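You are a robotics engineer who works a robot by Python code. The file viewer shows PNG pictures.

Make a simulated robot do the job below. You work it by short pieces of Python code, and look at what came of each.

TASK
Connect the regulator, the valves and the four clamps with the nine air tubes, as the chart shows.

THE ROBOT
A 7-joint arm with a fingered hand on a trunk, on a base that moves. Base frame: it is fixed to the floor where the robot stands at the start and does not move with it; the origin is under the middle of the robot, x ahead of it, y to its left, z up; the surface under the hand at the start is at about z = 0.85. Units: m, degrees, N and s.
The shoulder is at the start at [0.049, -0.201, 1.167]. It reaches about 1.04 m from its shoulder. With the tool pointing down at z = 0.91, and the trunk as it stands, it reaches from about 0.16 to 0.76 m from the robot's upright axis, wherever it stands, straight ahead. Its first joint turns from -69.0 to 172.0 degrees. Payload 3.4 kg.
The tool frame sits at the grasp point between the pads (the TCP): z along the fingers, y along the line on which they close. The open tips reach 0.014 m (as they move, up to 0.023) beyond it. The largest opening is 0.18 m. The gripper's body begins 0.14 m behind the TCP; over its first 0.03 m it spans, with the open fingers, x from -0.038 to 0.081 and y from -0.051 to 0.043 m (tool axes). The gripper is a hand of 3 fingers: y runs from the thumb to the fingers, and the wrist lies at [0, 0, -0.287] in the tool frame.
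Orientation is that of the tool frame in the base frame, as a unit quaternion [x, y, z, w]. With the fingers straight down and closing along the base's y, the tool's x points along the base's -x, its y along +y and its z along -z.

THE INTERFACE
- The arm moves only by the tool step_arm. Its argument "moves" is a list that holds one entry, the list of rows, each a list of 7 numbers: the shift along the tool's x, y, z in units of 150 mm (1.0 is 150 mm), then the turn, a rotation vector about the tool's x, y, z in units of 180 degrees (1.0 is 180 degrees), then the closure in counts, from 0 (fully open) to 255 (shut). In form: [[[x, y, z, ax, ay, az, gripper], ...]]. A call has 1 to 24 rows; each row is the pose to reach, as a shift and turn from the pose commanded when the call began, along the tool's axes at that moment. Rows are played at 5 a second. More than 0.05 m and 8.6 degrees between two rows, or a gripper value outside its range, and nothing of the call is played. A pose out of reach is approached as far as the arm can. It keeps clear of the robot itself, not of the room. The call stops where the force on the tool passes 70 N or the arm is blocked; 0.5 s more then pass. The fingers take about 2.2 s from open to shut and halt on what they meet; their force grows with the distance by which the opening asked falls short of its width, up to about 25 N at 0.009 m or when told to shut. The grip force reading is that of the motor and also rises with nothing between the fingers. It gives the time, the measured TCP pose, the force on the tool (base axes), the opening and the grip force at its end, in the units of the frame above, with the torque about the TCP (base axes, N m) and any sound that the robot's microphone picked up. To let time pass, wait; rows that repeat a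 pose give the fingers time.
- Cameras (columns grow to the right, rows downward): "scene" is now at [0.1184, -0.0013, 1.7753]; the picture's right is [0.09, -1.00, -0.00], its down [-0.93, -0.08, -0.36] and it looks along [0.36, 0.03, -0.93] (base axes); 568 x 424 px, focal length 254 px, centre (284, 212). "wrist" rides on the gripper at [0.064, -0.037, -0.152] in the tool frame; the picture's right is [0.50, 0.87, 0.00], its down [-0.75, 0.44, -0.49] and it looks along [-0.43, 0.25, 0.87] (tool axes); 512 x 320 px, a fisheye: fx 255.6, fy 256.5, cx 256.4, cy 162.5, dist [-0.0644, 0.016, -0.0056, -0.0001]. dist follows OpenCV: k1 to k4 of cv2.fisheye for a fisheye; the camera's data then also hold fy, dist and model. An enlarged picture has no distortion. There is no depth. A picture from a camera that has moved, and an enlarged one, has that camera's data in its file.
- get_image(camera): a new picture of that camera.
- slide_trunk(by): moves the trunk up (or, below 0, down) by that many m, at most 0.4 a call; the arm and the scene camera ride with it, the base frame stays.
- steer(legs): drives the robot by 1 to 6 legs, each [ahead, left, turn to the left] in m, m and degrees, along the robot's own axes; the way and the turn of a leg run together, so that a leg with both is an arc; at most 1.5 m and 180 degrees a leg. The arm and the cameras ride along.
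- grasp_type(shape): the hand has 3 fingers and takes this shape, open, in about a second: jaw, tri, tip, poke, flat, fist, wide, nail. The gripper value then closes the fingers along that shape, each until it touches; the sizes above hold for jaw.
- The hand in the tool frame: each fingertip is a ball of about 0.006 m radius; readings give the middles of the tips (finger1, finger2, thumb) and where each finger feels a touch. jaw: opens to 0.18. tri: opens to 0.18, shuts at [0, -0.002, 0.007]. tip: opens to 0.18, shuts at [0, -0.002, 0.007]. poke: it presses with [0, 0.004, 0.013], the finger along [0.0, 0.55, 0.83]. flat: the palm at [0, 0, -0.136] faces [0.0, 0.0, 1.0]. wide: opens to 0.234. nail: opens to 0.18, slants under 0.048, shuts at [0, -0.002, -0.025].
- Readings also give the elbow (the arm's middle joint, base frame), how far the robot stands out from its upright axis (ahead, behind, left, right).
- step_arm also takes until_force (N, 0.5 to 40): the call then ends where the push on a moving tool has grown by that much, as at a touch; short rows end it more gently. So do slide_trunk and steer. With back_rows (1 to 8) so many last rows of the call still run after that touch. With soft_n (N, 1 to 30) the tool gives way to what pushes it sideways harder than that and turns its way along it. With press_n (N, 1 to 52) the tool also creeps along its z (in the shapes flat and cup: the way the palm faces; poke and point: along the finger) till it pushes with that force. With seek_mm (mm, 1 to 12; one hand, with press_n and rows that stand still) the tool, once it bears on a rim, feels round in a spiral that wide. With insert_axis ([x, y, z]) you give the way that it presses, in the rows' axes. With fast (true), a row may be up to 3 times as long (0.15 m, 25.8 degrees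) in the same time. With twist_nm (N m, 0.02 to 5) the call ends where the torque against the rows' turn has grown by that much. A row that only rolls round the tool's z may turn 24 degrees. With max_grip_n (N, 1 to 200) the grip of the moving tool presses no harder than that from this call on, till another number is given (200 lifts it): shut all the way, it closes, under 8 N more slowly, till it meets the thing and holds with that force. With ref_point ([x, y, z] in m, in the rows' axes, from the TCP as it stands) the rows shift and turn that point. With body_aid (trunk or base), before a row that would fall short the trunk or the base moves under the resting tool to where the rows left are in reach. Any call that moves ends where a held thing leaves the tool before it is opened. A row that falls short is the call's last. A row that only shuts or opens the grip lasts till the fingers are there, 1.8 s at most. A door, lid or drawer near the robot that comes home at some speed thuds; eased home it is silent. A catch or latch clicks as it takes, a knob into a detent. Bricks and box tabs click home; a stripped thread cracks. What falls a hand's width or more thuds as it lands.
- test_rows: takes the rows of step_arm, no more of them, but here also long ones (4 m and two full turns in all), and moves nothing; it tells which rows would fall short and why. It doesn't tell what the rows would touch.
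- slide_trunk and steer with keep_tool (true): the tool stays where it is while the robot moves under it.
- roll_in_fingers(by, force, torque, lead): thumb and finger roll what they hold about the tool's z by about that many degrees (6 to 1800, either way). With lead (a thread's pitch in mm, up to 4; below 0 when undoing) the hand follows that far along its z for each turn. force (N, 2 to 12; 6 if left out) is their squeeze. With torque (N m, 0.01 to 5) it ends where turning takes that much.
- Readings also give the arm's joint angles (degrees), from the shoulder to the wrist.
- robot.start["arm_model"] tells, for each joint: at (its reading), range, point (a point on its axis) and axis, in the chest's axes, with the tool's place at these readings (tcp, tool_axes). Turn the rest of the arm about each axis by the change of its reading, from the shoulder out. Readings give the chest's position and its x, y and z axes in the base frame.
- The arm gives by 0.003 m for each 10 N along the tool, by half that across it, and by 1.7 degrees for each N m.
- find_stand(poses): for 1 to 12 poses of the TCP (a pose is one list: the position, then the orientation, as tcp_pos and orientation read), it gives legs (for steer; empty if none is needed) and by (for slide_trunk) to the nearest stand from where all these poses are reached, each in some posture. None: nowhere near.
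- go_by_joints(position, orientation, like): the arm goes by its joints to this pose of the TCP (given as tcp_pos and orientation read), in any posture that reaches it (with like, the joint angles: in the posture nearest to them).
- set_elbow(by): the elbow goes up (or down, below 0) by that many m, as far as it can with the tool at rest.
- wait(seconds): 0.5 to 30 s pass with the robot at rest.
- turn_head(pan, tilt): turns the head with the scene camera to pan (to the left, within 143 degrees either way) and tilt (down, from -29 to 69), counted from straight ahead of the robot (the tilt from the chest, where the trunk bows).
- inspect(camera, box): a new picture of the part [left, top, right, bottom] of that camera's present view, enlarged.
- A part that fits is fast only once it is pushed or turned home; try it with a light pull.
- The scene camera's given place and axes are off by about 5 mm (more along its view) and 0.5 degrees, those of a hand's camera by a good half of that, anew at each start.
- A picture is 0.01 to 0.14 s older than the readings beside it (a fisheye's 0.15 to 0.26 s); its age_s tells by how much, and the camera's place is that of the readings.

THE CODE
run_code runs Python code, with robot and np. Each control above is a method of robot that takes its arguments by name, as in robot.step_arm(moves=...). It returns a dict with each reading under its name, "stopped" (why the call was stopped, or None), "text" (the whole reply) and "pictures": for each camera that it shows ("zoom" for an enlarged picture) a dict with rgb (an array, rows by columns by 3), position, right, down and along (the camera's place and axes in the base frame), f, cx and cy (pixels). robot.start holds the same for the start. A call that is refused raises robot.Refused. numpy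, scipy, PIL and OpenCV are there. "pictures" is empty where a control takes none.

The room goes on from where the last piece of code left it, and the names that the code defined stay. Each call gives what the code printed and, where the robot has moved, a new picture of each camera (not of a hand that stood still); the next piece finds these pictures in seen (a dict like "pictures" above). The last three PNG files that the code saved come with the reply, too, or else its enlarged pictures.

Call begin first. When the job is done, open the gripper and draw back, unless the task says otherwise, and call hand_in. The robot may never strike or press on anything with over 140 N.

Request:
begin()

```text
The code runs in /workdir/runs/start0.
time: 0.0
tcp_pos: [0.5154, -0.0959, 1.1923]
orientation: [0.0, 1.0, 0.001, -0.001]
force: [0.1, 0.1, 1.0]
torque: [0.01, 0.01, 0.01]
gripper_width: 0.1799
finger_force: 0.1
shape: jaw
fingertips: [[0.0831, 0.0479, 0.0068], [-0.0825, 0.0484, 0.0076], [-0.0002, -0.096, 0.007]]
joint angles: [121.1, 31.0, -80.7, 79.9, -70.8, 115.2, 145.0]
elbow: [0.3582, -0.3737, 1.3204]
trunk travel left (down, up): [-0.275, 0.267]
robot x, y, heading: [-0.0027, 0.0006, -0.2]
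stands out: [0.626, 0.256, 0.237, 0.455]
chest position: [0.0321, -0.0043, 1.1678]
chest axes: [[0.995, 0.0004, -0.0994], [0.0, 1.0, 0.0035], [0.0994, -0.0035, 0.995]]
head pan, tilt: [5.0, 68.8]
at 0 s; pictures: scene, wrist
```

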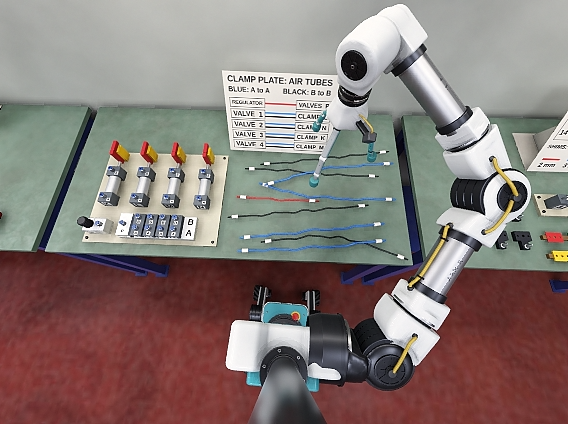

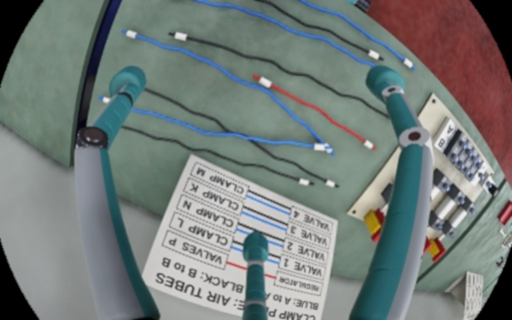

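```python
print(robot.start.keys())
print(robot.start['arm_model'])
for k,v in robot.start['pictures'].items():
    print(k,{a:b for a,b in v.items() if a!='rgb'})
from PIL import Image
def save(p,name):
    Image.fromarray(p['rgb']).save(name)
r=robot.inspect(camera='scene',box=[70,130,240,260]); print(r['text']); save(r['pictures']['zoom'],'a.png')
print({a:b for a,b in r['pictures']['zoom'].items() if a!='rgb'}, r['pictures']['zoom']['rgb'].shape)
r=robot.inspect(camera='scene',box=[215,60,345,160]); save(r['pictures']['zoom'],'b.png')
r=robot.inspect(camera='scene',box=[220,130,420,280]); save(r['pictures']['zoom'],'c.png')
```

```text
dict_keys(['stopped', 'text', 'time', 'tcp_pos', 'orientation', 'force', 'torque', 'gripper_width', 'finger_force', 'shape', 'fingertips', 'joint angles', 'elbow', 'trunk travel left (down, up)', 'robot x, y, heading', 'stands out', 'chest position', 'chest axes', 'head pan, tilt', 'pictures', 'arm_model'])
{'at': [121.07, 31.03, -80.67, 79.89, -70.84, 115.2, 144.96], 'range': [[-66.0, 170.0], [-23.0, 147.0], [-147.0, 147.0], [2.0, 144.0], [-164.0, 164.0], [-115.0, 115.0], [-172.0, 172.0]], 'point': [[0.0156, -0.1219, 0.0007], [0.0156, -0.1968, 0.001], [0.1001, -0.2562, 0.0526], [0.3086, -0.3675, 0.1857], [0.3836, -0.304, 0.2512], [0.4441, -0.0864, 0.3595], [0.4496, -0.0867, 0.3048]], 'axis': [[-0.0004, -1.0, 0.0035], [0.5192, -0.0032, -0.8546], [0.7322, -0.5142, 0.4467], [-0.5838, -0.136, 0.8004], [0.4739, 0.7434, 0.472], [-0.8143, 0.574, -0.0865], [0.1015, -0.0059, -0.9948]], 'slides': [False, False, False, False, False, False, False], 'tcp': [0.4732, -0.0881, 0.0738], 'tool_axes': [[-0.9948, -0.0001, -0.1015], [0.0005, 1.0, -0.0059], [0.1015, -0.0059, -0.9948]]}
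scene {'position': array([ 1.1840e-01, -1.3000e-03,  1.7753e+00]), 'right': array([ 0.0869, -0.9962, -0.0038]), 'down': array([-0.9298, -0.0798, -0.3592]), 'along': array([ 0.3576,  0.0348, -0.9332]), 'f': 254.2, 'cx': 284.0, 'cy': 212.0, 'age_s': 0.031}
wrist {'position': array([ 0.4519, -0.133 ,  1.345 ]), 'right': array([-0.4997,  0.8662,  0.0018]), 'down': array([0.7551, 0.4346, 0.4911]), 'along': array([ 0.4245,  0.2468, -0.8711]), 'f': 255.6, 'cx': 256.4, 'cy': 162.5, 'fy': 256.5, 'dist': array([-0.0644,  0.016 , -0.0056, -0.0001]), 'model': 'fisheye', 'age_s': 0.179}
3.26 times; it has an f, cx and cy of its own
{'position': array([ 1.1840e-01, -1.3000e-03,  1.7753e+00]), 'right': array([ 0.0869, -0.9962, -0.0038]), 'down': array([-0.9298, -0.0798, -0.3592]), 'along': array([ 0.3576,  0.0348, -0.9332]), 'f': 829.1, 'cx': 704.7, 'cy': 267.4, 'age_s': 0.031} (424, 568, 3)
at 0 s; pictures: a.png, b.png, c.png
```

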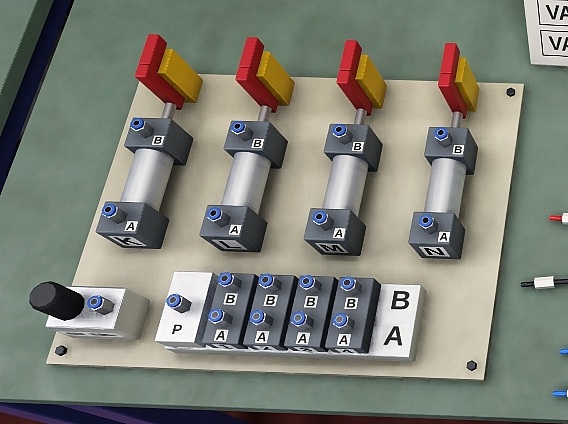

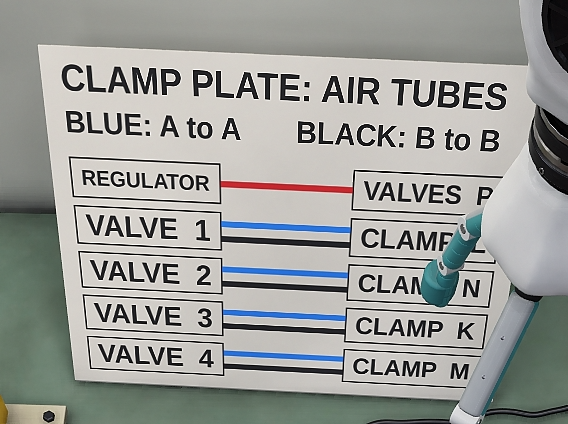

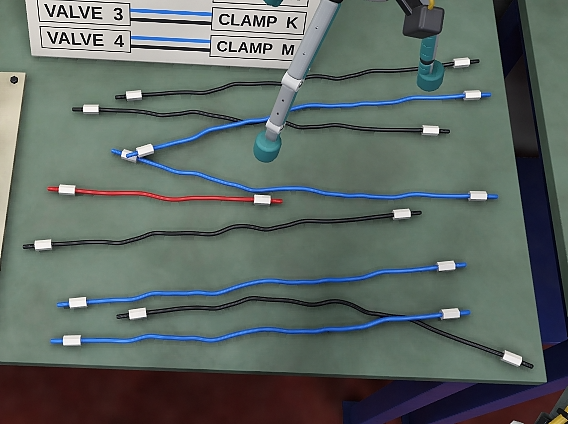

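```python
r=robot.inspect(camera='scene',box=[112,195,205,255]); print(r['text']); save(r['pictures']['zoom'],'a.png')
r=robot.inspect(camera='scene',box=[70,170,160,250]); save(r['pictures']['zoom'],'b.png')
r=robot.inspect(camera='scene',box=[225,155,320,225]); save(r['pictures']['zoom'],'c.png')
```

```text
6.11 times; it has an f, cx and cy of its own
at 0 s; pictures: a.png, b.png, c.png
```

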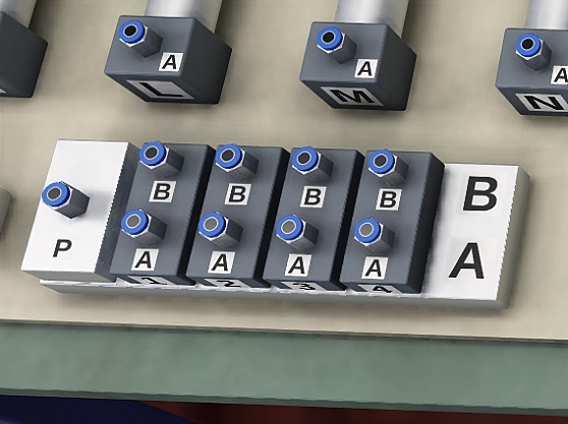

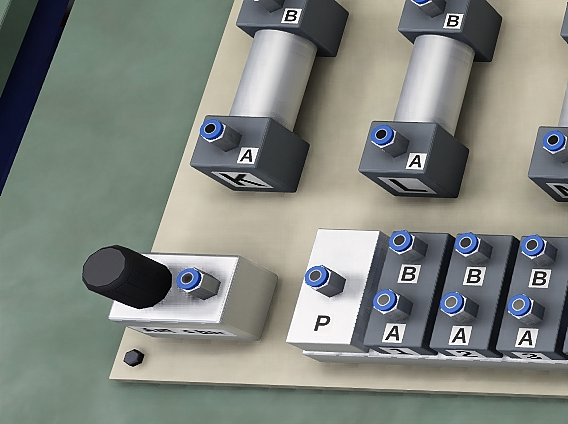

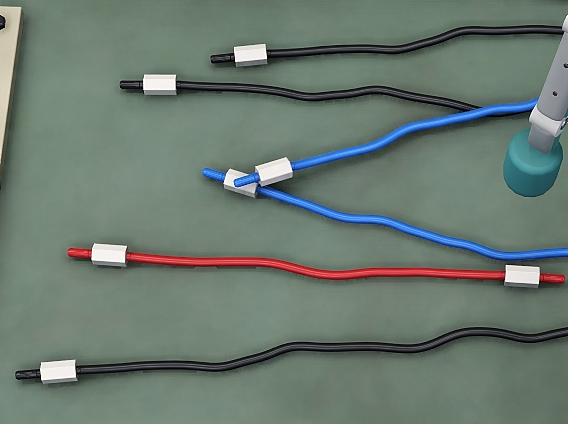

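```python
import time, cv2, os, json, pickle
from scipy.spatial.transform import Rotation as Rot, Slerp
np.set_printoptions(precision=4,suppress=True,linewidth=150)
def unit(v):
    v=np.asarray(v,float); return v/np.linalg.norm(v)
def ray(p,u,v):
    if p.get('model')=='fisheye':
        K=np.array([[p['f'],0,p['cx']],[0,p['fy'],p['cy']],[0,0,1.]])
        xy=cv2.fisheye.undistortPoints(np.array([[[u,v]]],float),K,np.array(p['dist'],float))[0,0]
    else:
        xy=[(u-p['cx'])/p['f'],(v-p['cy'])/p['f']]
    return np.array(p['position']),unit(np.array(p['right'])*xy[0]+np.array(p['down'])*xy[1]+np.array(p['along']))
def onz(p,u,v,z):
    o,d=ray(p,u,v); return o+d*(z-o[2])/d[2]
def proj(p,X):
    d=np.asarray(X,float)-p['position']; c=np.array([d@p['right'],d@p['down'],d@p['along']])
    if p.get('model')=='fisheye':
        r=np.hypot(c[0],c[1]); th=np.arctan2(r,c[2]); k=p['dist']
        thd=th*(1+k[0]*th**2+k[1]*th**4+k[2]*th**6+k[3]*th**8)
        return np.array([p['cx']+p['f']*thd*c[0]/r,p['cy']+p['fy']*thd*c[1]/r])
    return np.array([p['cx']+p['f']*c[0]/c[2],p['cy']+p['f']*c[1]/c[2]])
def zoom(cam,box):
    return robot.inspect(camera=cam,box=[int(round(b)) for b in box])['pictures']['zoom']
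z1=zoom('scene',[112,195,205,255])
for n,(u,v) in dict(P=(56,194),A1=(134,224),A2=(213,226),A3=(290,228),A4=(368,231),B1=(153,155),B4=(382,162),LA=(132,33),MA=(329,39)).items():
    print(n,onz(z1,u,v,0.92))
print('fitting dia',np.linalg.norm(onz(z1,120,224,.92)-onz(z1,149,224,.92)))
z2=zoom('scene',[225,155,320,225])
for n,(u,v) in dict(tip=(68,252),s0=(93,255),s1=(127,257),sa=(110,245),sb=(110,267),tip2=(565,279)).items():
    print(n,onz(z2,u,v,0.856))
S=robot.start['pictures']['scene']
for n,(u,v) in dict(plateFL=(82,242),plateFR=(217,247),plateBR=(229,155),plateBL=(112,152),tblFR=(413,265),tblFL=(45,251),tblBR=(393,116),tblBL=(99,107),chartL=(231,150),chartR=(335,155)).items():
    print(n,onz(S,u,v,0.85))
```

```text
P [0.3584 0.6049 0.92  ]
A1 [0.3444 0.554  0.92  ]
A2 [0.3471 0.5081 0.92  ]
A3 [0.3498 0.4633 0.92  ]
A4 [0.3518 0.4179 0.92  ]
B1 [0.387  0.5556 0.92  ]
B4 [0.3942 0.42   0.92  ]
LA [0.463  0.5915 0.92  ]
MA [0.4693 0.4712 0.92  ]
fitting dia 0.01681979824195935
tip [0.5194 0.2271 0.856 ]
s0 [0.5186 0.2102 0.856 ]
s1 [0.5191 0.1875 0.856 ]
sa [0.5268 0.2    0.856 ]
sb [0.511  0.1977 0.856 ]
tip2 [ 0.528  -0.1023  0.856 ]
plateFL [0.2885 0.776  0.85  ]
plateFR [0.3132 0.2686 0.85  ]
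plateBR [0.7129 0.2901 0.85  ]
plateBL [0.6853 0.7948 0.85  ]
tblFR [ 0.3088 -0.4478  0.85  ]
tblFL [0.2436 0.9    0.85  ]
tblBR [ 0.9821 -0.4207  0.85  ]
tblBL [0.9211 0.9367 0.85  ]
chartL [0.7386 0.2856 0.85  ]
chartR [ 0.7511 -0.1609  0.85  ]
at 0 s; pictures: 008_zoom.png, 009_zoom.png
```

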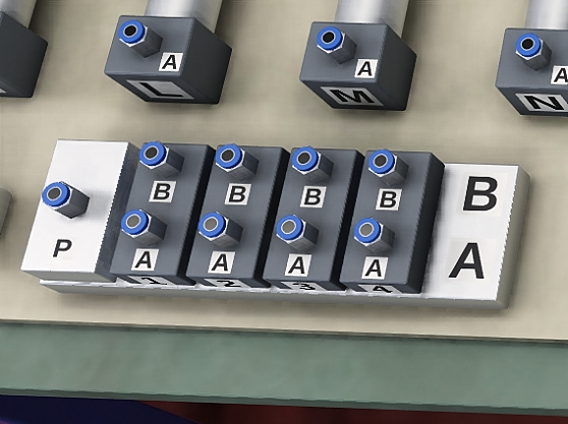

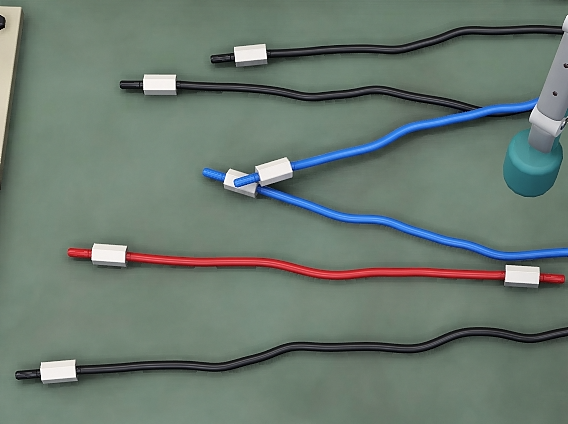

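```python
ST={'r':robot.start,'g':0}
def upd(r):
    ST['r']=r; return r
def cur():
    r=ST['r']; return np.array(r['tcp_pos'],float),Rot.from_quat(r['orientation']).as_matrix()
def rows_to(p0,R0,wps,dl=0.04,da=7.5,g0=None):
    # wps list of (p,R,g); returns list of abs poses
    out=[];pp,RR=p0,R0;gg=ST['g'] if g0 is None else g0
    for p,R,g in wps:
        p=np.asarray(p,float)
        rv=Rot.from_matrix(RR.T@R).as_rotvec()
        n=max(1,int(np.ceil(max(np.linalg.norm(p-pp)/dl,np.degrees(np.linalg.norm(rv))/da)-1e-6)))
        for i in range(1,n+1):
            t=i/n
            out.append((pp+(p-pp)*t,RR@Rot.from_rotvec(rv*t).as_matrix(),g))
        pp,RR=p,R
    return out
def rel(p0,R0,poses):
    return [[*map(float,R0.T@(p-p0)/0.15),*map(float,Rot.from_matrix(R0.T@R).as_rotvec()/np.pi),float(g)] for p,R,g in poses]
def brief(r):
    return f"t={r['time']} p={r['tcp_pos']} F={r['force']} T={r['torque']} w={r['gripper_width']} ff={r['finger_force']} q={r['joint angles']} stop={r['stopped']}"
def grip(g,n=1,**kw):
    ST['g']=g
    return upd(robot.step_arm(moves=[[[0,0,0,0,0,0,g]]*n],**kw))
for shape in ['jaw','tri','tip','nail']:
    upd(robot.grasp_type(shape=shape))
    for g in [150,200,220,235,255]:
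        r=grip(g); print(shape,g,r['gripper_width'],r['fingertips'],r['finger_force'])
    r=grip(230)
    z=zoom('wrist',[156,60,356,260]); save(z,f'w_{shape}.png')
    z=zoom('scene',[290,80,400,190]); save(z,f's_{shape}.png')
print(r['text'])
def montage(names,out,cols=2,scale=1):
    ims=[Image.open(n) if isinstance(n,str) else Image.fromarray(n) for n in names]
    w=max(i.width for i in ims);h=max(i.height for i in ims)
    rws=(len(ims)+cols-1)//cols
    M=Image.new('RGB',(w*cols,h*rws))
    for k,i in enumerate(ims): M.paste(i,((k%cols)*w,(k//cols)*h))
    if scale!=1: M=M.resize((int(M.width*scale),int(M.height*scale)),Image.LANCZOS)
    M.save(out)
montage([f'w_{s}.png' for s in ['jaw','tri','tip','nail']],'a.png')
montage([f's_{s}.png' for s in ['jaw','tri','tip','nail']],'b.png')
```

```text
jaw 150 0.0741 [[0.0378, 0.0231, 0.0078], [-0.0382, 0.0215, 0.0087], [0.0, -0.043, 0.0075]] 0.0
jaw 200 0.0383 [[0.0225, 0.0132, 0.0069], [-0.0221, 0.013, 0.0069], [0.0002, -0.0266, 0.0071]] 0.2
jaw 220 0.0227 [[0.0132, 0.0064, 0.0066], [-0.0126, 0.0072, 0.0056], [-0.0003, -0.0153, 0.0062]] 0.0
jaw 235 0.0133 [[0.0079, 0.0056, 0.0059], [-0.0089, 0.0046, 0.0061], [-0.0004, -0.0125, 0.0073]] 0.1
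jaw 255 0.0 [[0.0042, 0.0032, 0.0068], [-0.0045, 0.0025, 0.0075], [-0.0007, -0.0022, 0.0052]] 25.7
tri 150 0.0741 [[0.037, 0.0205, 0.0067], [-0.037, 0.0213, 0.0067], [0.0005, -0.0441, 0.0069]] 0.2
tri 200 0.0399 [[0.021, 0.0128, 0.0067], [-0.0222, 0.0137, 0.0072], [0.0, -0.0263, 0.0073]] 0.1
tri 220 0.0246 [[0.0162, 0.0085, 0.0064], [-0.016, 0.0094, 0.0072], [0.0002, -0.0194, 0.0067]] 0.1
tri 235 0.014 [[0.0105, 0.0056, 0.0074], [-0.0099, 0.0062, 0.0068], [-0.0002, -0.0136, 0.0074]] 0.0
tri 255 0.0 [[0.0034, 0.0032, 0.0074], [-0.004, 0.0021, 0.0064], [0.0005, -0.0033, 0.0058]] 25.4
tip 150 0.0737 [[0.0371, 0.0218, 0.0069], [-0.0371, 0.0218, 0.0071], [-0.0004, -0.0431, 0.0067]] 0.1
tip 200 0.0389 [[0.0212, 0.0132, 0.0069], [-0.0225, 0.0129, 0.0072], [0.0001, -0.0265, 0.0073]] 0.0
tip 220 0.0234 [[0.0129, 0.0088, 0.0073], [-0.0129, 0.008, 0.0074], [-0.0004, -0.0175, 0.0065]] 0.0
tip 235 0.0137 [[0.0119, 0.0076, 0.0071], [-0.0121, 0.0072, 0.0066], [0.0006, -0.0133, 0.0086]] 0.2
tip 255 0.0001 [[0.0036, 0.0032, 0.0061], [-0.004, 0.0037, 0.0065], [-0.0002, -0.0021, 0.0058]] 25.3
nail 150 0.0715 [[0.0369, 0.0217, 0.0066], [-0.0367, 0.022, 0.0073], [0.0005, -0.0432, 0.007]] 0.1
nail 200 0.0382 [[0.0227, 0.013, -0.0247], [-0.022, 0.0127, -0.0251], [0.0003, -0.0253, -0.0249]] 0.1
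nail 220 0.0253 [[0.0159, 0.0086, -0.0251], [-0.016, 0.0088, -0.0243], [0.0, -0.0186, -0.0251]] 0.0
nail 235 0.0135 [[0.0113, 0.0072, -0.0252], [-0.0113, 0.007, -0.0252], [0.0002, -0.013, -0.0246]] 0.0
nail 255 0.0 [[0.0038, 0.0023, -0.0268], [-0.0042, 0.0024, -0.026], [-0.0001, -0.0027, -0.026]] 24.7
time: 36.2
tcp_pos: [0.5152, -0.0965, 1.1936]
orientation: [0.0, 1.0, 0.001, -0.001]
force: [0.2, 1.1, 0.3]
mean force: [0.05, 0.08, -0.14]
torque: [0.01, 0.01, -0.02]
gripper_width: 0.0159
finger_force: 0.1
shape: nail
fingertips: [[0.0126, 0.0074, -0.0251], [-0.0136, 0.0079, -0.025], [-0.0005, -0.0152, -0.0248]]
joint angles: [121.2, 30.9, -80.6, 79.9, -70.7, 115.3, 145.2]
elbow: [0.3583, -0.3712, 1.3232]
joints allow a turn about the tool's z of: [30.0, -310.0]
trunk travel left (down, up): [-0.275, 0.267]
robot x, y, heading: [-0.0027, 0.0006, -0.2]
stands out: [0.625, 0.256, 0.237, 0.455]
chest position: [0.0321, -0.0043, 1.1678]
chest axes: [[0.995, 0.0004, -0.0994], [0.0, 1.0, 0.0035], [0.0994, -0.0035, 0.995]]
head pan, tilt: [5.0, 68.8]
at 36 s; pictures: scene, wrist, s_nail.png, a.png, b.png
```

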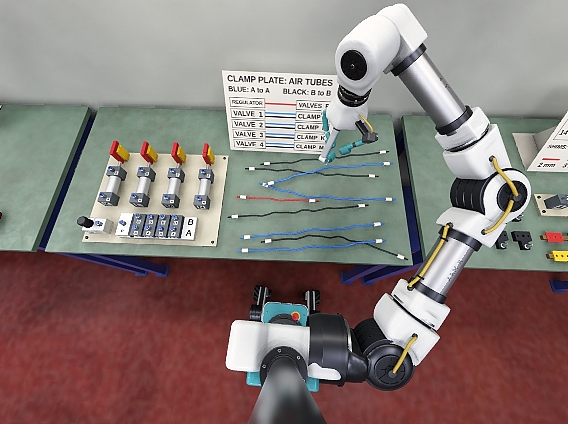

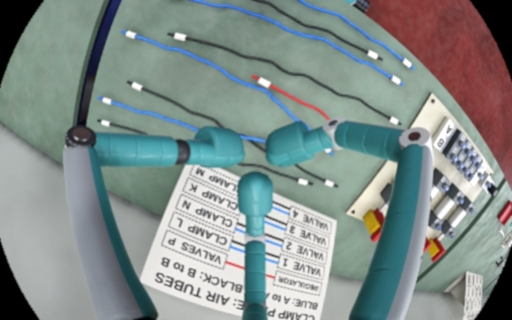

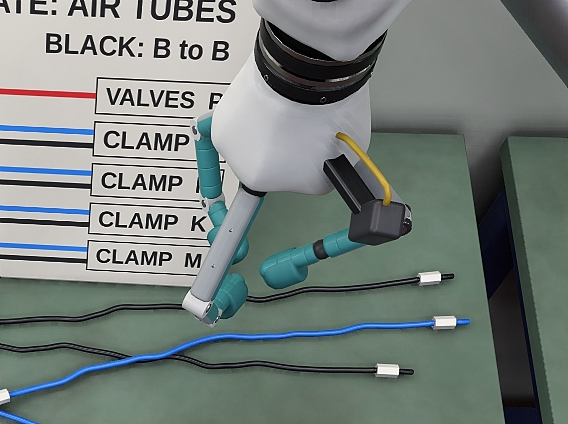

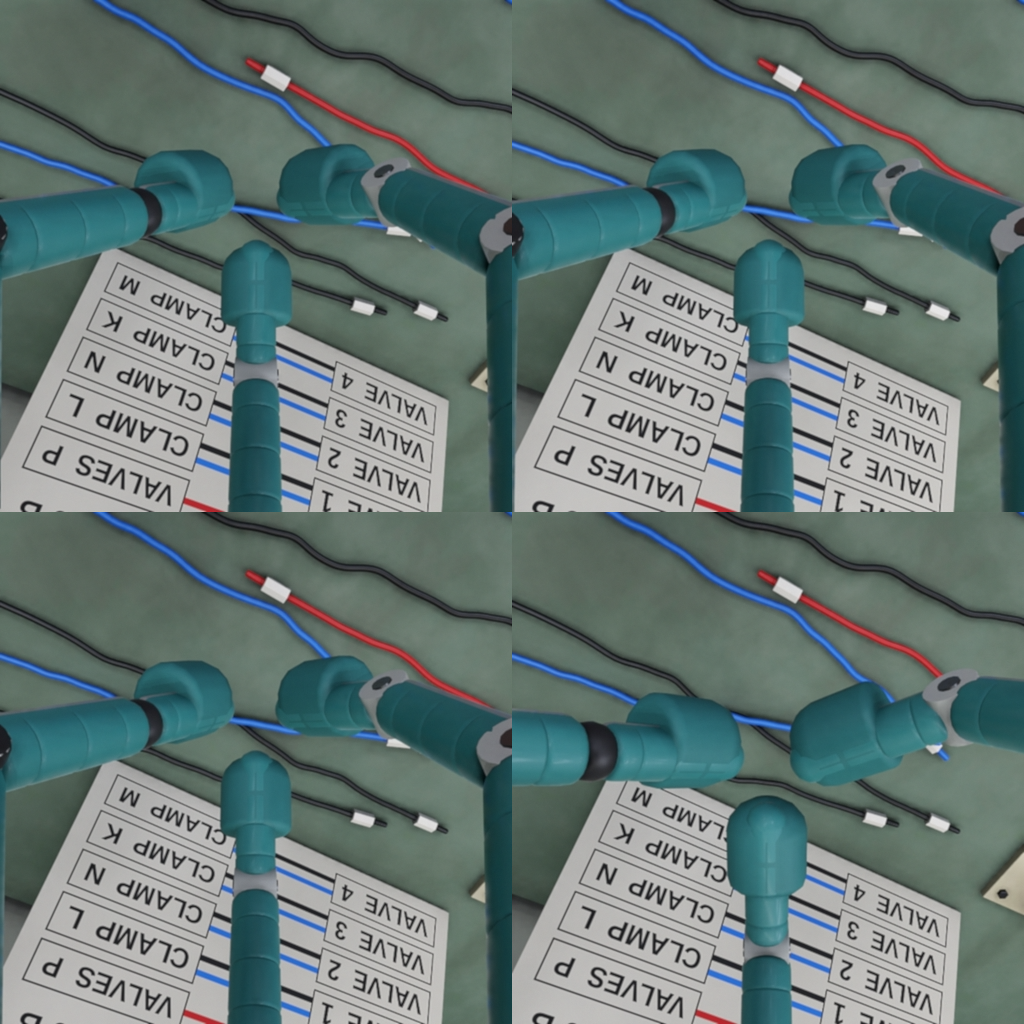

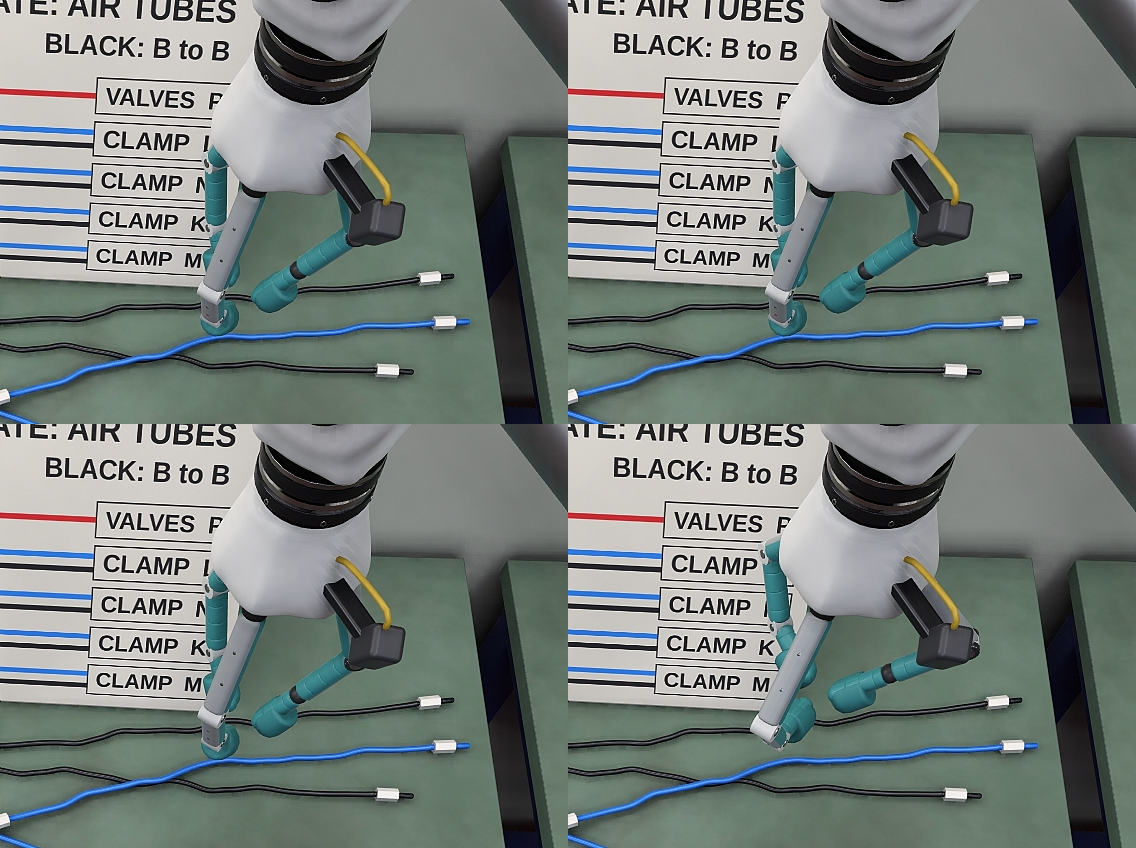

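```python
AM=robot.start['arm_model']
Q0=np.array(AM['at']);PT=np.array(AM['point']);AX=np.array([unit(a) for a in AM['axis']]);RNG=np.array(AM['range'])
TCP0=np.array(AM['tcp']);TA0=np.array(AM['tool_axes']).T
def fk_chest(q):
    R=np.eye(3);t=np.zeros(3);pts=[];axs=[]
    for i in range(7):
        pts.append(R@PT[i]+t);axs.append(R@AX[i])
        Ri=Rot.from_rotvec(AX[i]*np.radians(q[i]-Q0[i])).as_matrix()
        t=R@(PT[i]-Ri@PT[i])+t;R=R@Ri
    return R@TCP0+t,R@TA0,np.array(pts),np.array(axs)
def chest(r=None):
    r=r or ST['r']; return np.array(r['chest position']),np.array(r['chest axes']).T
def fk(q,ch=None):
    c,C=ch or chest(); p,R,pts,axs=fk_chest(q); return c+C@p,C@R,c+pts@C.T,axs@C.T
p,R,pts,axs=fk(ST['r']['joint angles']); print(p,R,pts,cur(),sep='\n')
upd(robot.grasp_type(shape='jaw')); ST['g']=0
r=grip(228)
# turn hand to horizontal to see fingers from side
def Rtool(zdir,ydir):
    z=unit(zdir);y=unit(np.asarray(ydir,float)-z*(z@ydir));return np.array([np.cross(y,z),y,z]).T
def test(wps):
    p0,R0=cur(); return robot.test_rows(moves=[rel(p0,R0,wps)])['text']
for yd in ([0,0,-1],[0,0,1],[1,0,0],[-1,0,0]):
    print(yd,test([(np.array([0.42,0.0,1.25]),Rtool([0,1,-0.2],np.array(yd,float)),228)]))
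```

```text
[ 0.509  -0.0914  1.1953]
[[-0.9999  0.0004  0.0022]
 [ 0.0004  1.     -0.0027]
 [-0.0022 -0.0027 -0.9999]]
[[ 0.0477 -0.1262  1.1665]
 [ 0.0477 -0.2011  1.1666]
 [ 0.137  -0.2604  1.2096]
 [ 0.3576 -0.3715  1.3215]
 [ 0.4384 -0.308   1.3797]
 [ 0.5084 -0.0906  1.4825]
 [ 0.5085 -0.0908  1.4275]]
(array([ 0.5152, -0.0965,  1.1936]), array([[-1.   ,  0.   , -0.002],
       [-0.   ,  1.   ,  0.002],
       [ 0.002,  0.002, -1.   ]]))
[0, 0, -1] would fall short: row 1 (row 1: joint 3, 7 at its end (1 is at the shoulder); short by 0.089 m and 108.0 degrees; another posture of the arm reaches the last pose; with body_aid the robot looks for a place from which the rows are in reach)
fingertips at the last pose, as now bent (base frame): [[0.433, 0.007, 1.24], [0.406, 0.007, 1.24], [0.419, 0.011, 1.262]]
[0, 0, 1] every row is in reach
fingertips at the last pose, as now bent (base frame): [[0.405, 0.01, 1.255], [0.432, 0.01, 1.255], [0.419, 0.005, 1.233]]
[1, 0, 0] every row is in reach
fingertips at the last pose, as now bent (base frame): [[0.427, 0.011, 1.261], [0.427, 0.006, 1.235], [0.404, 0.008, 1.248]]
[-1, 0, 0] every row is in reach
fingertips at the last pose, as now bent (base frame): [[0.411, 0.005, 1.234], [0.411, 0.011, 1.26], [0.434, 0.008, 1.248]]
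at 40 s; pictures: scene, wrist
```

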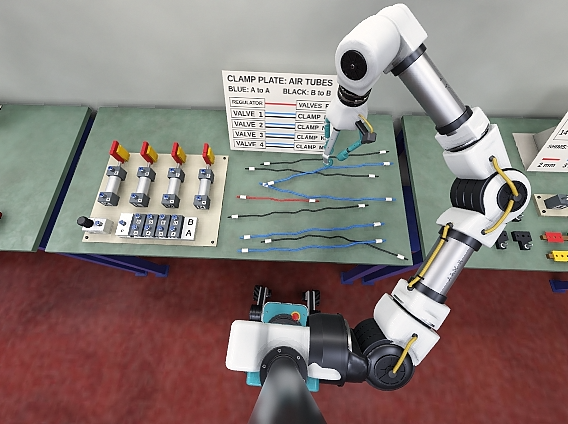

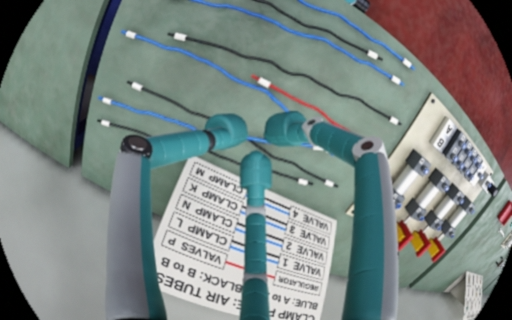

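```python
CMD={'p':None,'R':None}
def base_pose():
    p,R=cur()
    if CMD['p'] is not None and np.linalg.norm(CMD['p']-p)<0.006 and np.degrees(Rot.from_matrix(CMD['R'].T@R).magnitude())<2.5:
        return CMD['p'].copy(),CMD['R'].copy()
    return p,R
def go(wps,dl=0.04,da=7.5,quiet=False,measured=True,**kw):
    # wps: list of (p,R,g); None keeps
    p0,R0=cur() if measured else base_pose()
    W=[];pp,RR,gg=p0,R0,ST['g']
    for w in wps:
        w=list(w)+[None]*(3-len(w))
        pp=pp if w[0] is None else np.asarray(w[0],float); RR=RR if w[1] is None else w[1]; gg=gg if w[2] is None else w[2]
        W.append((pp,RR,gg))
    poses=rows_to(p0,R0,W,dl,da)
    while poses:
        ch,poses=poses[:24],poses[24:]
        r=upd(robot.step_arm(moves=[rel(p0,R0,ch)],**kw)); ST['g']=ch[-1][2]
        p0,R0=ch[-1][0],ch[-1][1]; CMD['p'],CMD['R']=p0,R0
        pm,Rm=cur()
        if r['stopped'] or np.linalg.norm(pm-p0)>0.012 or np.degrees(Rot.from_matrix(Rm.T@R0).magnitude())>4:
            CMD['p']=None
            if not quiet: print('STOP/short:',r['stopped'],'err',pm-p0, r['text'].split('time:')[0])
            break
    if not quiet: print(brief(r))
    return r
def box_at(cam,X,half,p=None):
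    p=p or robot.get_image(camera=cam)['pictures'][cam]
    u,v=proj(p,X); H,W=p['rgb'].shape[:2]
    hw,hh=(half*4/3,half) if cam=='scene' else (half,half)
    u=min(max(u,hw),W-hw);v=min(max(v,hh),H-hh)
    return [u-hw,v-hh,u+hw,v+hh]
def look(cam,X,half,name=None):
    z=zoom(cam,box_at(cam,X,half))
    if name: save(z,name)
    return z
r=go([([0.42,0.0,1.3],Rtool([0,1,-0.0],np.array([1.,0,-0.3])))])
print(r['text'])
look('scene',[0.42,-0.03,1.3],36,'a.png')
look('scene',[0.42,-0.12,1.3],80,'b.png');
```

```text
STOP/short: None err [ 0.016  -0.0136 -0.0197] 
t=43.5 p=[0.436, -0.0136, 1.2803] F=[-0.1, -0.7, 0.7] T=[0.02, 0.01, -0.01] w=0.0187 ff=0.1 q=[152.6, 53.8, -145.7, 113.6, 21.0, 60.3, 173.2] stop=None
time: 43.5
tcp_pos: [0.436, -0.0136, 1.2803]
orientation: [0.505, 0.587, 0.378, -0.507]
force: [-0.1, -0.7, 0.7]
torque: [0.02, 0.01, -0.01]
gripper_width: 0.0187
finger_force: 0.1
shape: jaw
fingertips: [[0.014, 0.0081, 0.007], [-0.0139, 0.008, 0.0066], [0.0003, -0.0155, 0.0074]]
joint angles: [152.6, 53.8, -145.7, 113.6, 21.0, 60.3, 173.2]
elbow: [0.2022, -0.4998, 1.3566]
out of reach, approached as far as the arm can: row 16 (row 16: joint 3, 7 at its end (1 is at the shoulder); short by 0.011 m and 7.0 degrees)
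joints allow a turn about the tool's z of: [0.0, -360.0]
trunk travel left (down, up): [-0.275, 0.267]
robot x, y, heading: [-0.0028, 0.0006, -0.2]
stands out: [0.547, 0.256, 0.237, 0.594]
chest position: [0.032, -0.0058, 1.168]
chest axes: [[0.9951, 0.0005, -0.0985], [0.0, 1.0, 0.0049], [0.0985, -0.0049, 0.9951]]
head pan, tilt: [5.0, 68.8]
at 44 s; pictures: scene, wrist, a.png, b.png
```

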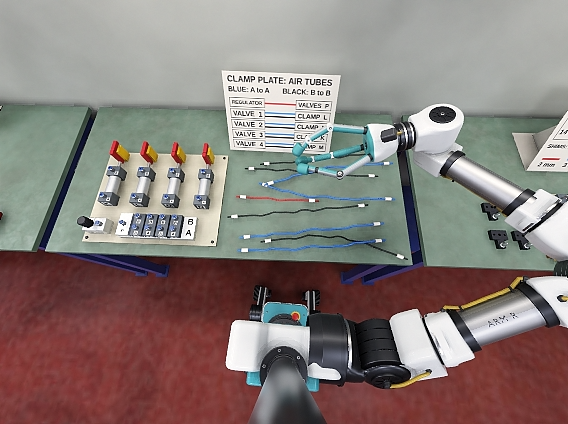

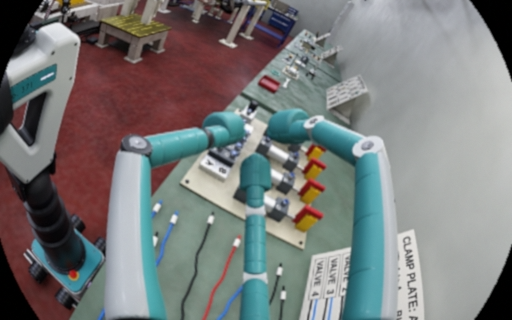

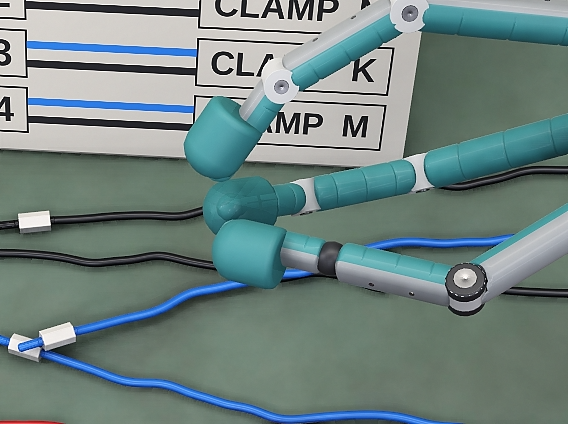

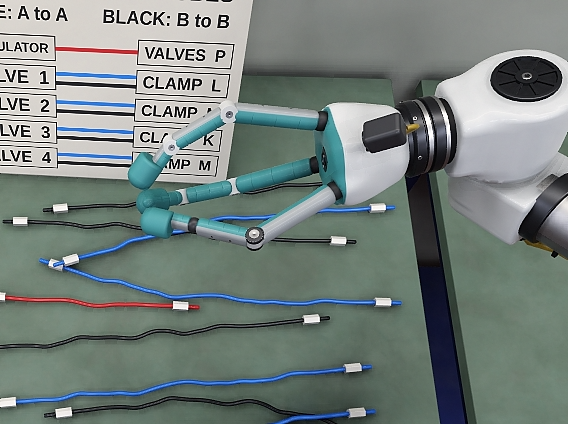

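```python
from scipy.optimize import least_squares
def ik(p,R,q0,ch=None,wc=0.002):
    ch=ch or chest(); mid=RNG.mean(1);half=(RNG[:,1]-RNG[:,0])/2
    def f(q):
        pp,RR,pts,_=fk(q,ch)
        return np.r_[(pp-p),0.2*Rot.from_matrix(R.T@RR).as_rotvec(),wc*((q-mid)/half)**3]
    s=least_squares(f,np.clip(q0,RNG[:,0]+1,RNG[:,1]-1),bounds=(RNG[:,0],RNG[:,1]),x_scale=30,max_nfev=60)
    return s.x,np.linalg.norm(s.fun[:6])
def Rgrip(a,d,phi):
    # a: tip direction; d: direction (perp. to a) of the side with the two fingers; phi: deg between a and tool z
    a=unit(a);d=unit(np.asarray(d,float)-a*(a@d));c,s=np.cos(np.radians(phi)),np.sin(np.radians(phi))
    return Rtool(a*c+d*s,d*c-a*s)
c0,C0=chest()
DOWN=np.array([0,0,-1.])
for by,bz in [(0.3,0),(0.45,0),(0.45,0.12),(0.6,0.1)]:
    ch=(c0+[0,by,bz],C0);print('stand',by,bz)
    for n,p,R in [('pick1',[.35,.2,.86],Rgrip([0,1,0],DOWN,35)),('pick1',[.68,.15,.86],Rgrip([0,1,0],DOWN,35)),
                  ('insV',[.35,.5,.94],Rgrip(DOWN,[0,-1,0],35)),('insK',[.57,.71,.94],Rgrip(DOWN,[0,-1,0],35)),('insKx',[.57,.71,.94],Rgrip(DOWN,[-1,0,0],35)),('insVx',[.35,.5,.94],Rgrip(DOWN,[1,0,0],35)),
                  ('pick2',[.45,.05,.86],Rgrip([0,-1,0],DOWN,35))]:
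        q,e=ik(np.array(p),R,np.array([60,30,-40,80,-40,70,0.]),ch); print(n,q.round(),round(e,4),fk(q,ch)[2][3])
zs=[zoom('scene',b) for b in ([222,150,322,225],[318,140,418,215],[222,200,322,275],[318,200,418,275])]
montage([z['rgb'] for z in zs],'a.png')
```

```text
stand 0.3 0
pick1 [  9.  75. -28. 123. -62.  51. -75.] 0.0 [ 0.0824 -0.2705  1.0543]
pick1 [ 72.  43. -77.  53. -45.  76. -95.] 0.0 [ 0.3274 -0.1435  1.0534]
insV [104. -23. -96.  67. -79. 115.  -0.] 0.0212 [0.3861 0.2771 1.214 ]
insK [102. -23. -88.  45. -96.  89. -25.] 0.1586 [0.3871 0.2772 1.2057]
insKx [ 100.  -23. -112.   25.  -37.   82.   49.] 0.1133 [0.3902 0.275  1.1809]
insVx [   8.  -23.  -79.  121.  -49. -115.   44.] 0.0462 [0.0659 0.2773 0.8252]
pick2 [ 114.   14. -135.  102.  -89.  102.  168.] 0.0 [0.4136 0.0248 1.2659]
stand 0.45 0
pick1 [-25.  66.  18. 109. -59.  78. -89.] 0.0 [-0.0001 -0.1084  1.024 ]
pick1 [  78.   43.  -92.   28.  -32.   93. -114.] 0.0001 [0.3363 0.0071 1.0768]
insV [ 122.  -10. -114.   93.  -62.   98.    0.] 0.0 [0.3892 0.3404 1.3206]
insK [ 100.  -23.  -86.   41. -105.  108.  -32.] 0.0765 [0.3881 0.4272 1.1956]
insKx [ 102.  -23. -139.   16.  -16.  101.   36.] 0.0526 [0.3942 0.417  1.1819]
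insVx [  -3.  -23.  -70.  138.  -62. -115.   19.] 0.0257 [0.0064 0.426  0.8266]
pick2 [ 112.   41. -132.  110. -110.  108.  157.] 0.0 [0.3484 0.0154 1.2355]
stand 0.45 0.12
pick1 [ -11.   80.  -25.  101.  -42.   56. -116.] 0.0 [ 0.0531 -0.1295  1.2028]
pick1 [  75.   33. -147.   14.   23.   91. -131.] 0.0072 [0.3498 0.0555 1.1418]
insV [ 104.  -11. -116.   89.  -77.   98.    5.] 0.0 [0.4178 0.3491 1.3278]
insK [  85.  -23.  -82.   41. -121.  104.  -31.] 0.0771 [0.385  0.427  1.2315]
insKx [  92.  -23. -138.   14.  -24.   93.   34.] 0.0555 [0.391  0.4177 1.2393]
insVx [ -12.  -15.  -62.  133.  -53. -103.   28.] 0.0 [-0.0484  0.3744  0.9346]
pick2 [  92.   39. -124.  100. -122.  106.  159.] 0.0 [0.3601 0.0233 1.2511]
stand 0.6 0.1
pick1 [ -24.   74.    2.   80.  -46.   82. -121.] 0.0 [0.0239 0.027  1.16  ]
pick1 [  76.   43. -147.   13.   20.   91. -134.] 0.0485 [0.3173 0.1496 1.1441]
insV [ 112.    9. -122.  112.  -80.   92.    6.] 0.0 [0.4213 0.3671 1.359 ]
insK [  94.  -23. -107.   32.  -97.  109.  -38.] 0.0001 [0.3897 0.5758 1.2503]
insKx [  90.  -17. -147.    7.  -22.  110.   23.] 0.0099 [0.4055 0.5293 1.2061]
insVx [ -17.  -23.  -45.  144.  -56. -101.    3.] 0.0331 [-0.0626  0.5691  0.9386]
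pick2 [  89.   62. -113.  102. -138.  103.  138.] 0.0 [0.2487 0.0699 1.2293]
at 44 s; pictures: a.png
```

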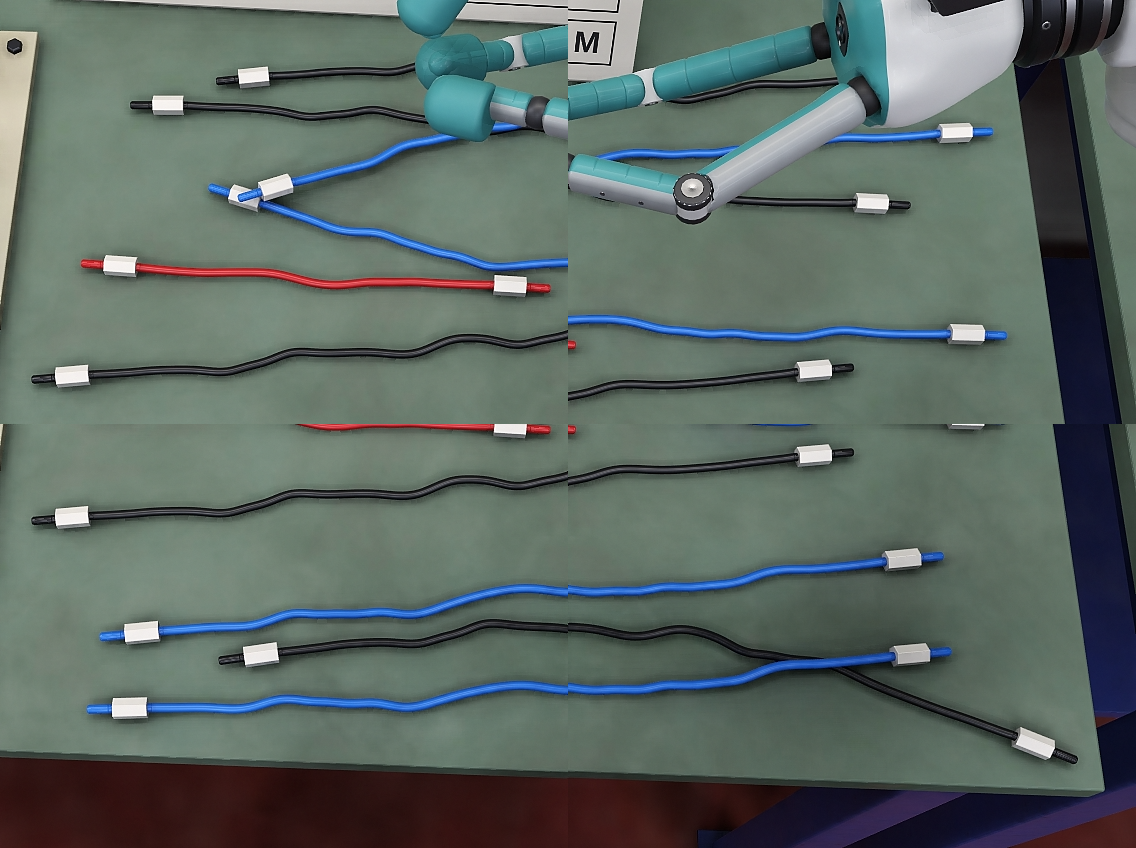

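```python
def Rz(d): return Rot.from_euler('z',d,degrees=True).as_matrix()
def Rx(d): return Rot.from_euler('x',d,degrees=True).as_matrix()
def Ry(d): return Rot.from_euler('y',d,degrees=True).as_matrix()
p,R=cur()
r=go([(p,R@Rz(-120)),(p,R@Rz(-240))])
print(cur()[1])
Rd=Rtool(DOWN,np.array([0,-1.,0]))
print(test([(np.array([0.42,0.0,1.12]),Rd,0)]))
r=go([([0.42,0.0,1.12],Rd,0)])
print(r['text'])
```

```text
t=51.0 p=[0.4375, -0.0131, 1.2803] F=[-0.6, -0.3, -0.1] T=[-0.04, 0.0, 0.04] w=0.0187 ff=0.0 q=[94.0, 60.0, -75.2, 106.6, -18.0, 60.4, -33.0] stop=None
[[ 0.8347 -0.5094 -0.2093]
 [ 0.0727 -0.2748  0.9587]
 [-0.5459 -0.8155 -0.1924]]
every row is in reach
fingertips at the last pose, as now bent (base frame): [[0.432, -0.009, 1.112], [0.404, -0.009, 1.113], [0.418, 0.014, 1.112]]
t=53.8 p=[0.4166, -0.0016, 1.1198] F=[-0.1, 0.0, 0.9] T=[0.0, -0.02, -0.01] w=0.1791 ff=0.0 q=[127.2, 27.0, -96.2, 100.7, -60.1, 93.9, -17.1] stop=None
time: 53.8
tcp_pos: [0.4166, -0.0016, 1.1198]
orientation: [1.0, 0.002, -0.002, 0.002]
force: [-0.1, 0.0, 0.9]
torque: [0.0, -0.02, -0.01]
gripper_width: 0.1791
finger_force: 0.0
shape: jaw
fingertips: [[0.0834, 0.0481, 0.007], [-0.0839, 0.0475, 0.0067], [0.0002, -0.097, 0.0069]]
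joint angles: [127.2, 27.0, -96.2, 100.7, -60.1, 93.9, -17.1]
elbow: [0.3464, -0.3457, 1.3715]
joints allow a turn about the tool's z of: [220.0, -160.0]
trunk travel left (down, up): [-0.29, 0.252]
robot x, y, heading: [-0.0027, 0.0006, -0.2]
stands out: [0.527, 0.256, 0.237, 0.418]
chest position: [0.0261, -0.0022, 1.1836]
chest axes: [[0.9965, 0.0001, -0.0839], [0.0, 1.0, 0.0019], [0.0839, -0.0019, 0.9965]]
head pan, tilt: [5.0, 68.8]
at 54 s; pictures: scene, wrist
```

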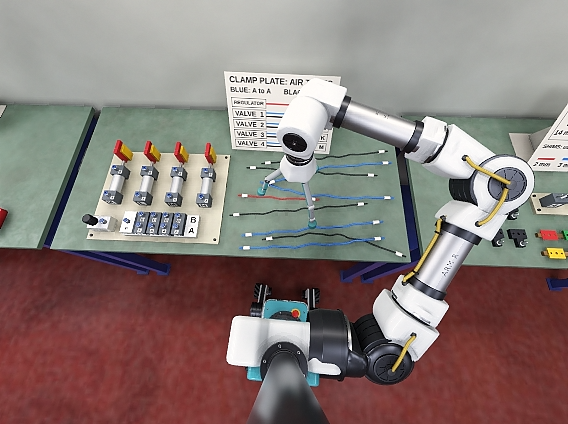

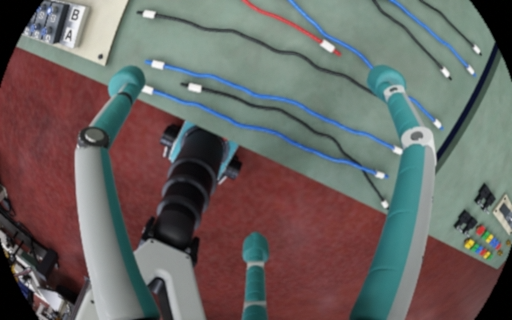

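```python
SUR=[]
def snap(cam,box):
    z=zoom(cam,box); z['cam']=cam; z['tcp']=cur(); z['head']=ST['r']['head pan, tilt']; return z
def survey_scene(pts,half=36):
    p=robot.get_image(camera='scene')['pictures']['scene']
    out=[]
    for X in pts:
        out.append(snap('scene',box_at('scene',X,half,p)))
    return out
ctrs=[[.38,.48,.92],[.38,.66,.92],[.52,.42,.92],[.52,.65,.92]]
SUR+=survey_scene(ctrs)
r=upd(robot.steer(legs=[[0,0.3,0]])); print(brief(r),r['robot x, y, heading'])
SUR+=survey_scene(ctrs)
r=upd(robot.steer(legs=[[0,0.25,0]])); print(brief(r),r['robot x, y, heading'])
montage([z['rgb'] for z in SUR[4:]],'a.png')
```

```text
t=56.8 p=[0.4165, 0.2875, 1.1216] F=[0.7, -0.5, 0.4] T=[0.06, 0.06, -0.01] w=0.1791 ff=0.1 q=[127.1, 27.6, -96.1, 101.0, -60.1, 93.8, -17.3] stop=None [-0.0052, 0.2985, 0.2]
t=59.0 p=[0.4171, 0.545, 1.1203] F=[-0.4, 0.2, 0.5] T=[0.02, 0.01, -0.02] w=0.1791 ff=0.0 q=[127.1, 27.3, -96.1, 100.8, -60.1, 93.9, -17.3] stop=None [-0.0025, 0.5501, -0.0]
at 59 s; pictures: scene, wrist, a.png
```

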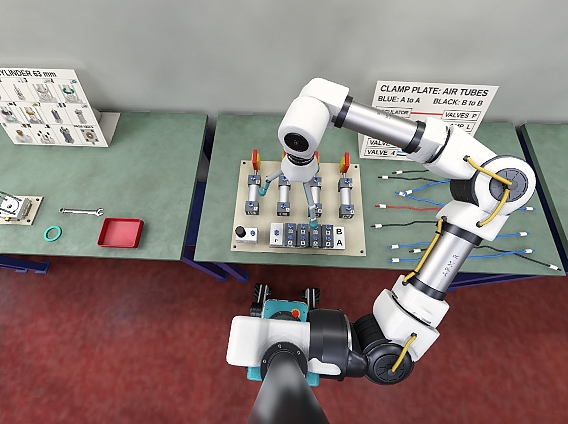

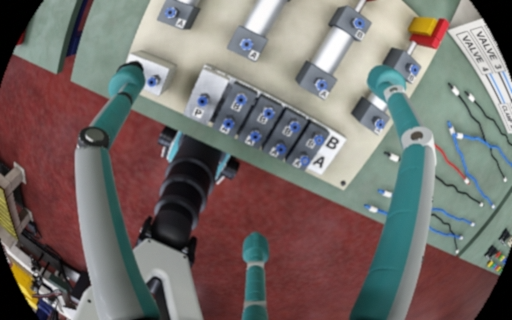

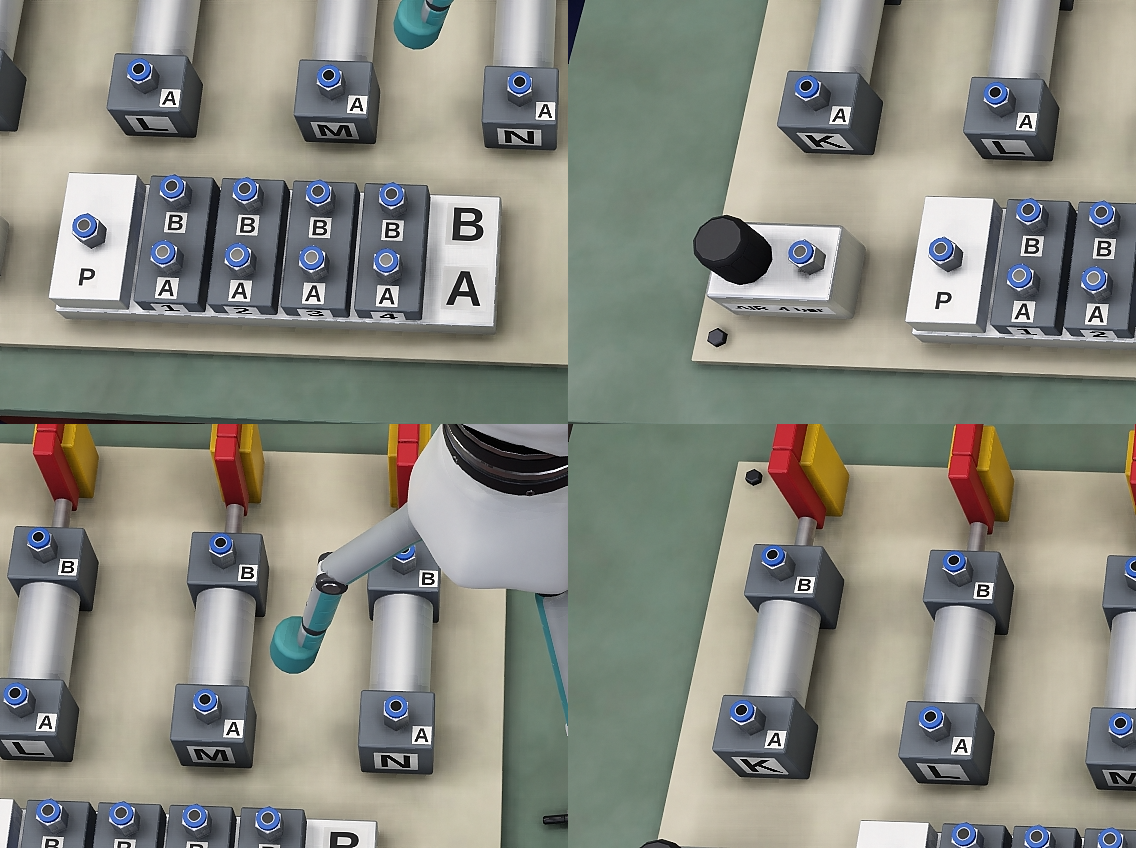

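```python
def survey_wrist(pts,half=55):
    p=robot.get_image(camera='wrist')['pictures']['wrist']
    out=[]
    for X in pts:
        u,v=proj(p,X)
        if 90<u<420 and 40<v<280:
            out.append(snap('wrist',box_at('wrist',X,half,p)))
    return out
wctr=[[.365,.44,.92],[.365,.55,.92],[.36,.67,.92],[.52,.36,.92],[.52,.47,.92],[.52,.59,.92],[.52,.71,.92]]
for (x,y,z,yaw,tilt) in [(.42,.50,1.08,0,0),(.52,.62,1.08,0,0),(.45,.60,1.08,-70,0),(.45,.42,1.08,-70,0),(.40,.42,1.07,-150,0),(.40,.55,1.07,-150,0),(.52,.42,1.09,50,0),(.45,.35,1.06,0,25)]:
    r=go([([x,y,z],Rx(tilt)@Rz(yaw)@Rd,0)])
    upd(robot.wait(seconds=0.5))
    s=survey_wrist(wctr); print(len(s)); SUR+=s
SUR+=survey_scene(ctrs)
montage([z['rgb'] for z in SUR[8:12]],'a.png',scale=0.8)
```

```text
t=60.9 p=[0.4201, 0.4991, 1.0816] F=[0.2, -0.2, -0.2] T=[0.03, -0.02, 0.0] w=0.1791 ff=0.1 q=[124.0, 34.7, -97.5, 106.9, -64.3, 92.3, -18.7] stop=None
4
t=63.6 p=[0.5181, 0.6234, 1.0775] F=[0.1, 0.1, -0.2] T=[-0.01, 0.04, 0.01] w=0.1791 ff=0.0 q=[119.7, 13.5, -98.8, 79.0, -66.0, 92.1, -25.7] stop=None
7
t=67.6 p=[0.4511, 0.5983, 1.082] F=[-0.1, -0.2, -0.1] T=[0.0, 0.01, 0.0] w=0.1791 ff=0.1 q=[129.2, 18.6, -106.7, 94.1, -57.8, 84.4, 48.7] stop=None
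5
t=69.7 p=[0.4509, 0.4208, 1.0787] F=[0.0, -0.9, 0.4] T=[-0.01, -0.01, 0.0] w=0.1791 ff=0.0 q=[132.1, 43.9, -110.1, 106.4, -63.0, 89.4, 37.9] stop=None
6
t=73.0 p=[0.3995, 0.4202, 1.072] F=[-0.8, -0.3, -0.2] T=[-0.01, -0.01, 0.0] w=0.1791 ff=0.0 q=[143.5, 44.5, -121.6, 116.0, -58.0, 81.9, 119.5] stop=None
7
t=74.8 p=[0.401, 0.548, 1.0668] F=[0.3, -0.6, 0.0] T=[-0.01, 0.04, -0.03] w=0.1791 ff=0.1 q=[139.7, 25.0, -116.9, 108.8, -52.6, 75.3, 129.2] stop=None
5
STOP/short: None err [-0.0645  0.0698 -0.01  ] 
t=77.9 p=[0.4555, 0.4898, 1.08] F=[-0.5, 0.4, -0.2] T=[-0.02, 0.01, -0.02] w=0.1791 ff=0.1 q=[157.1, 19.7, -146.1, 105.4, -33.6, 64.8, 173.3] stop=None
4
STOP/short: None err [0.0067 0.1393 0.0205] 
t=78.9 p=[0.4567, 0.4893, 1.0805] F=[0.2, -1.4, -0.2] T=[-0.01, 0.01, 0.0] w=0.1791 ff=0.0 q=[156.9, 19.7, -146.2, 104.9, -33.3, 65.4, 173.2] stop=None
4
at 79 s; pictures: scene, wrist, a.png
```

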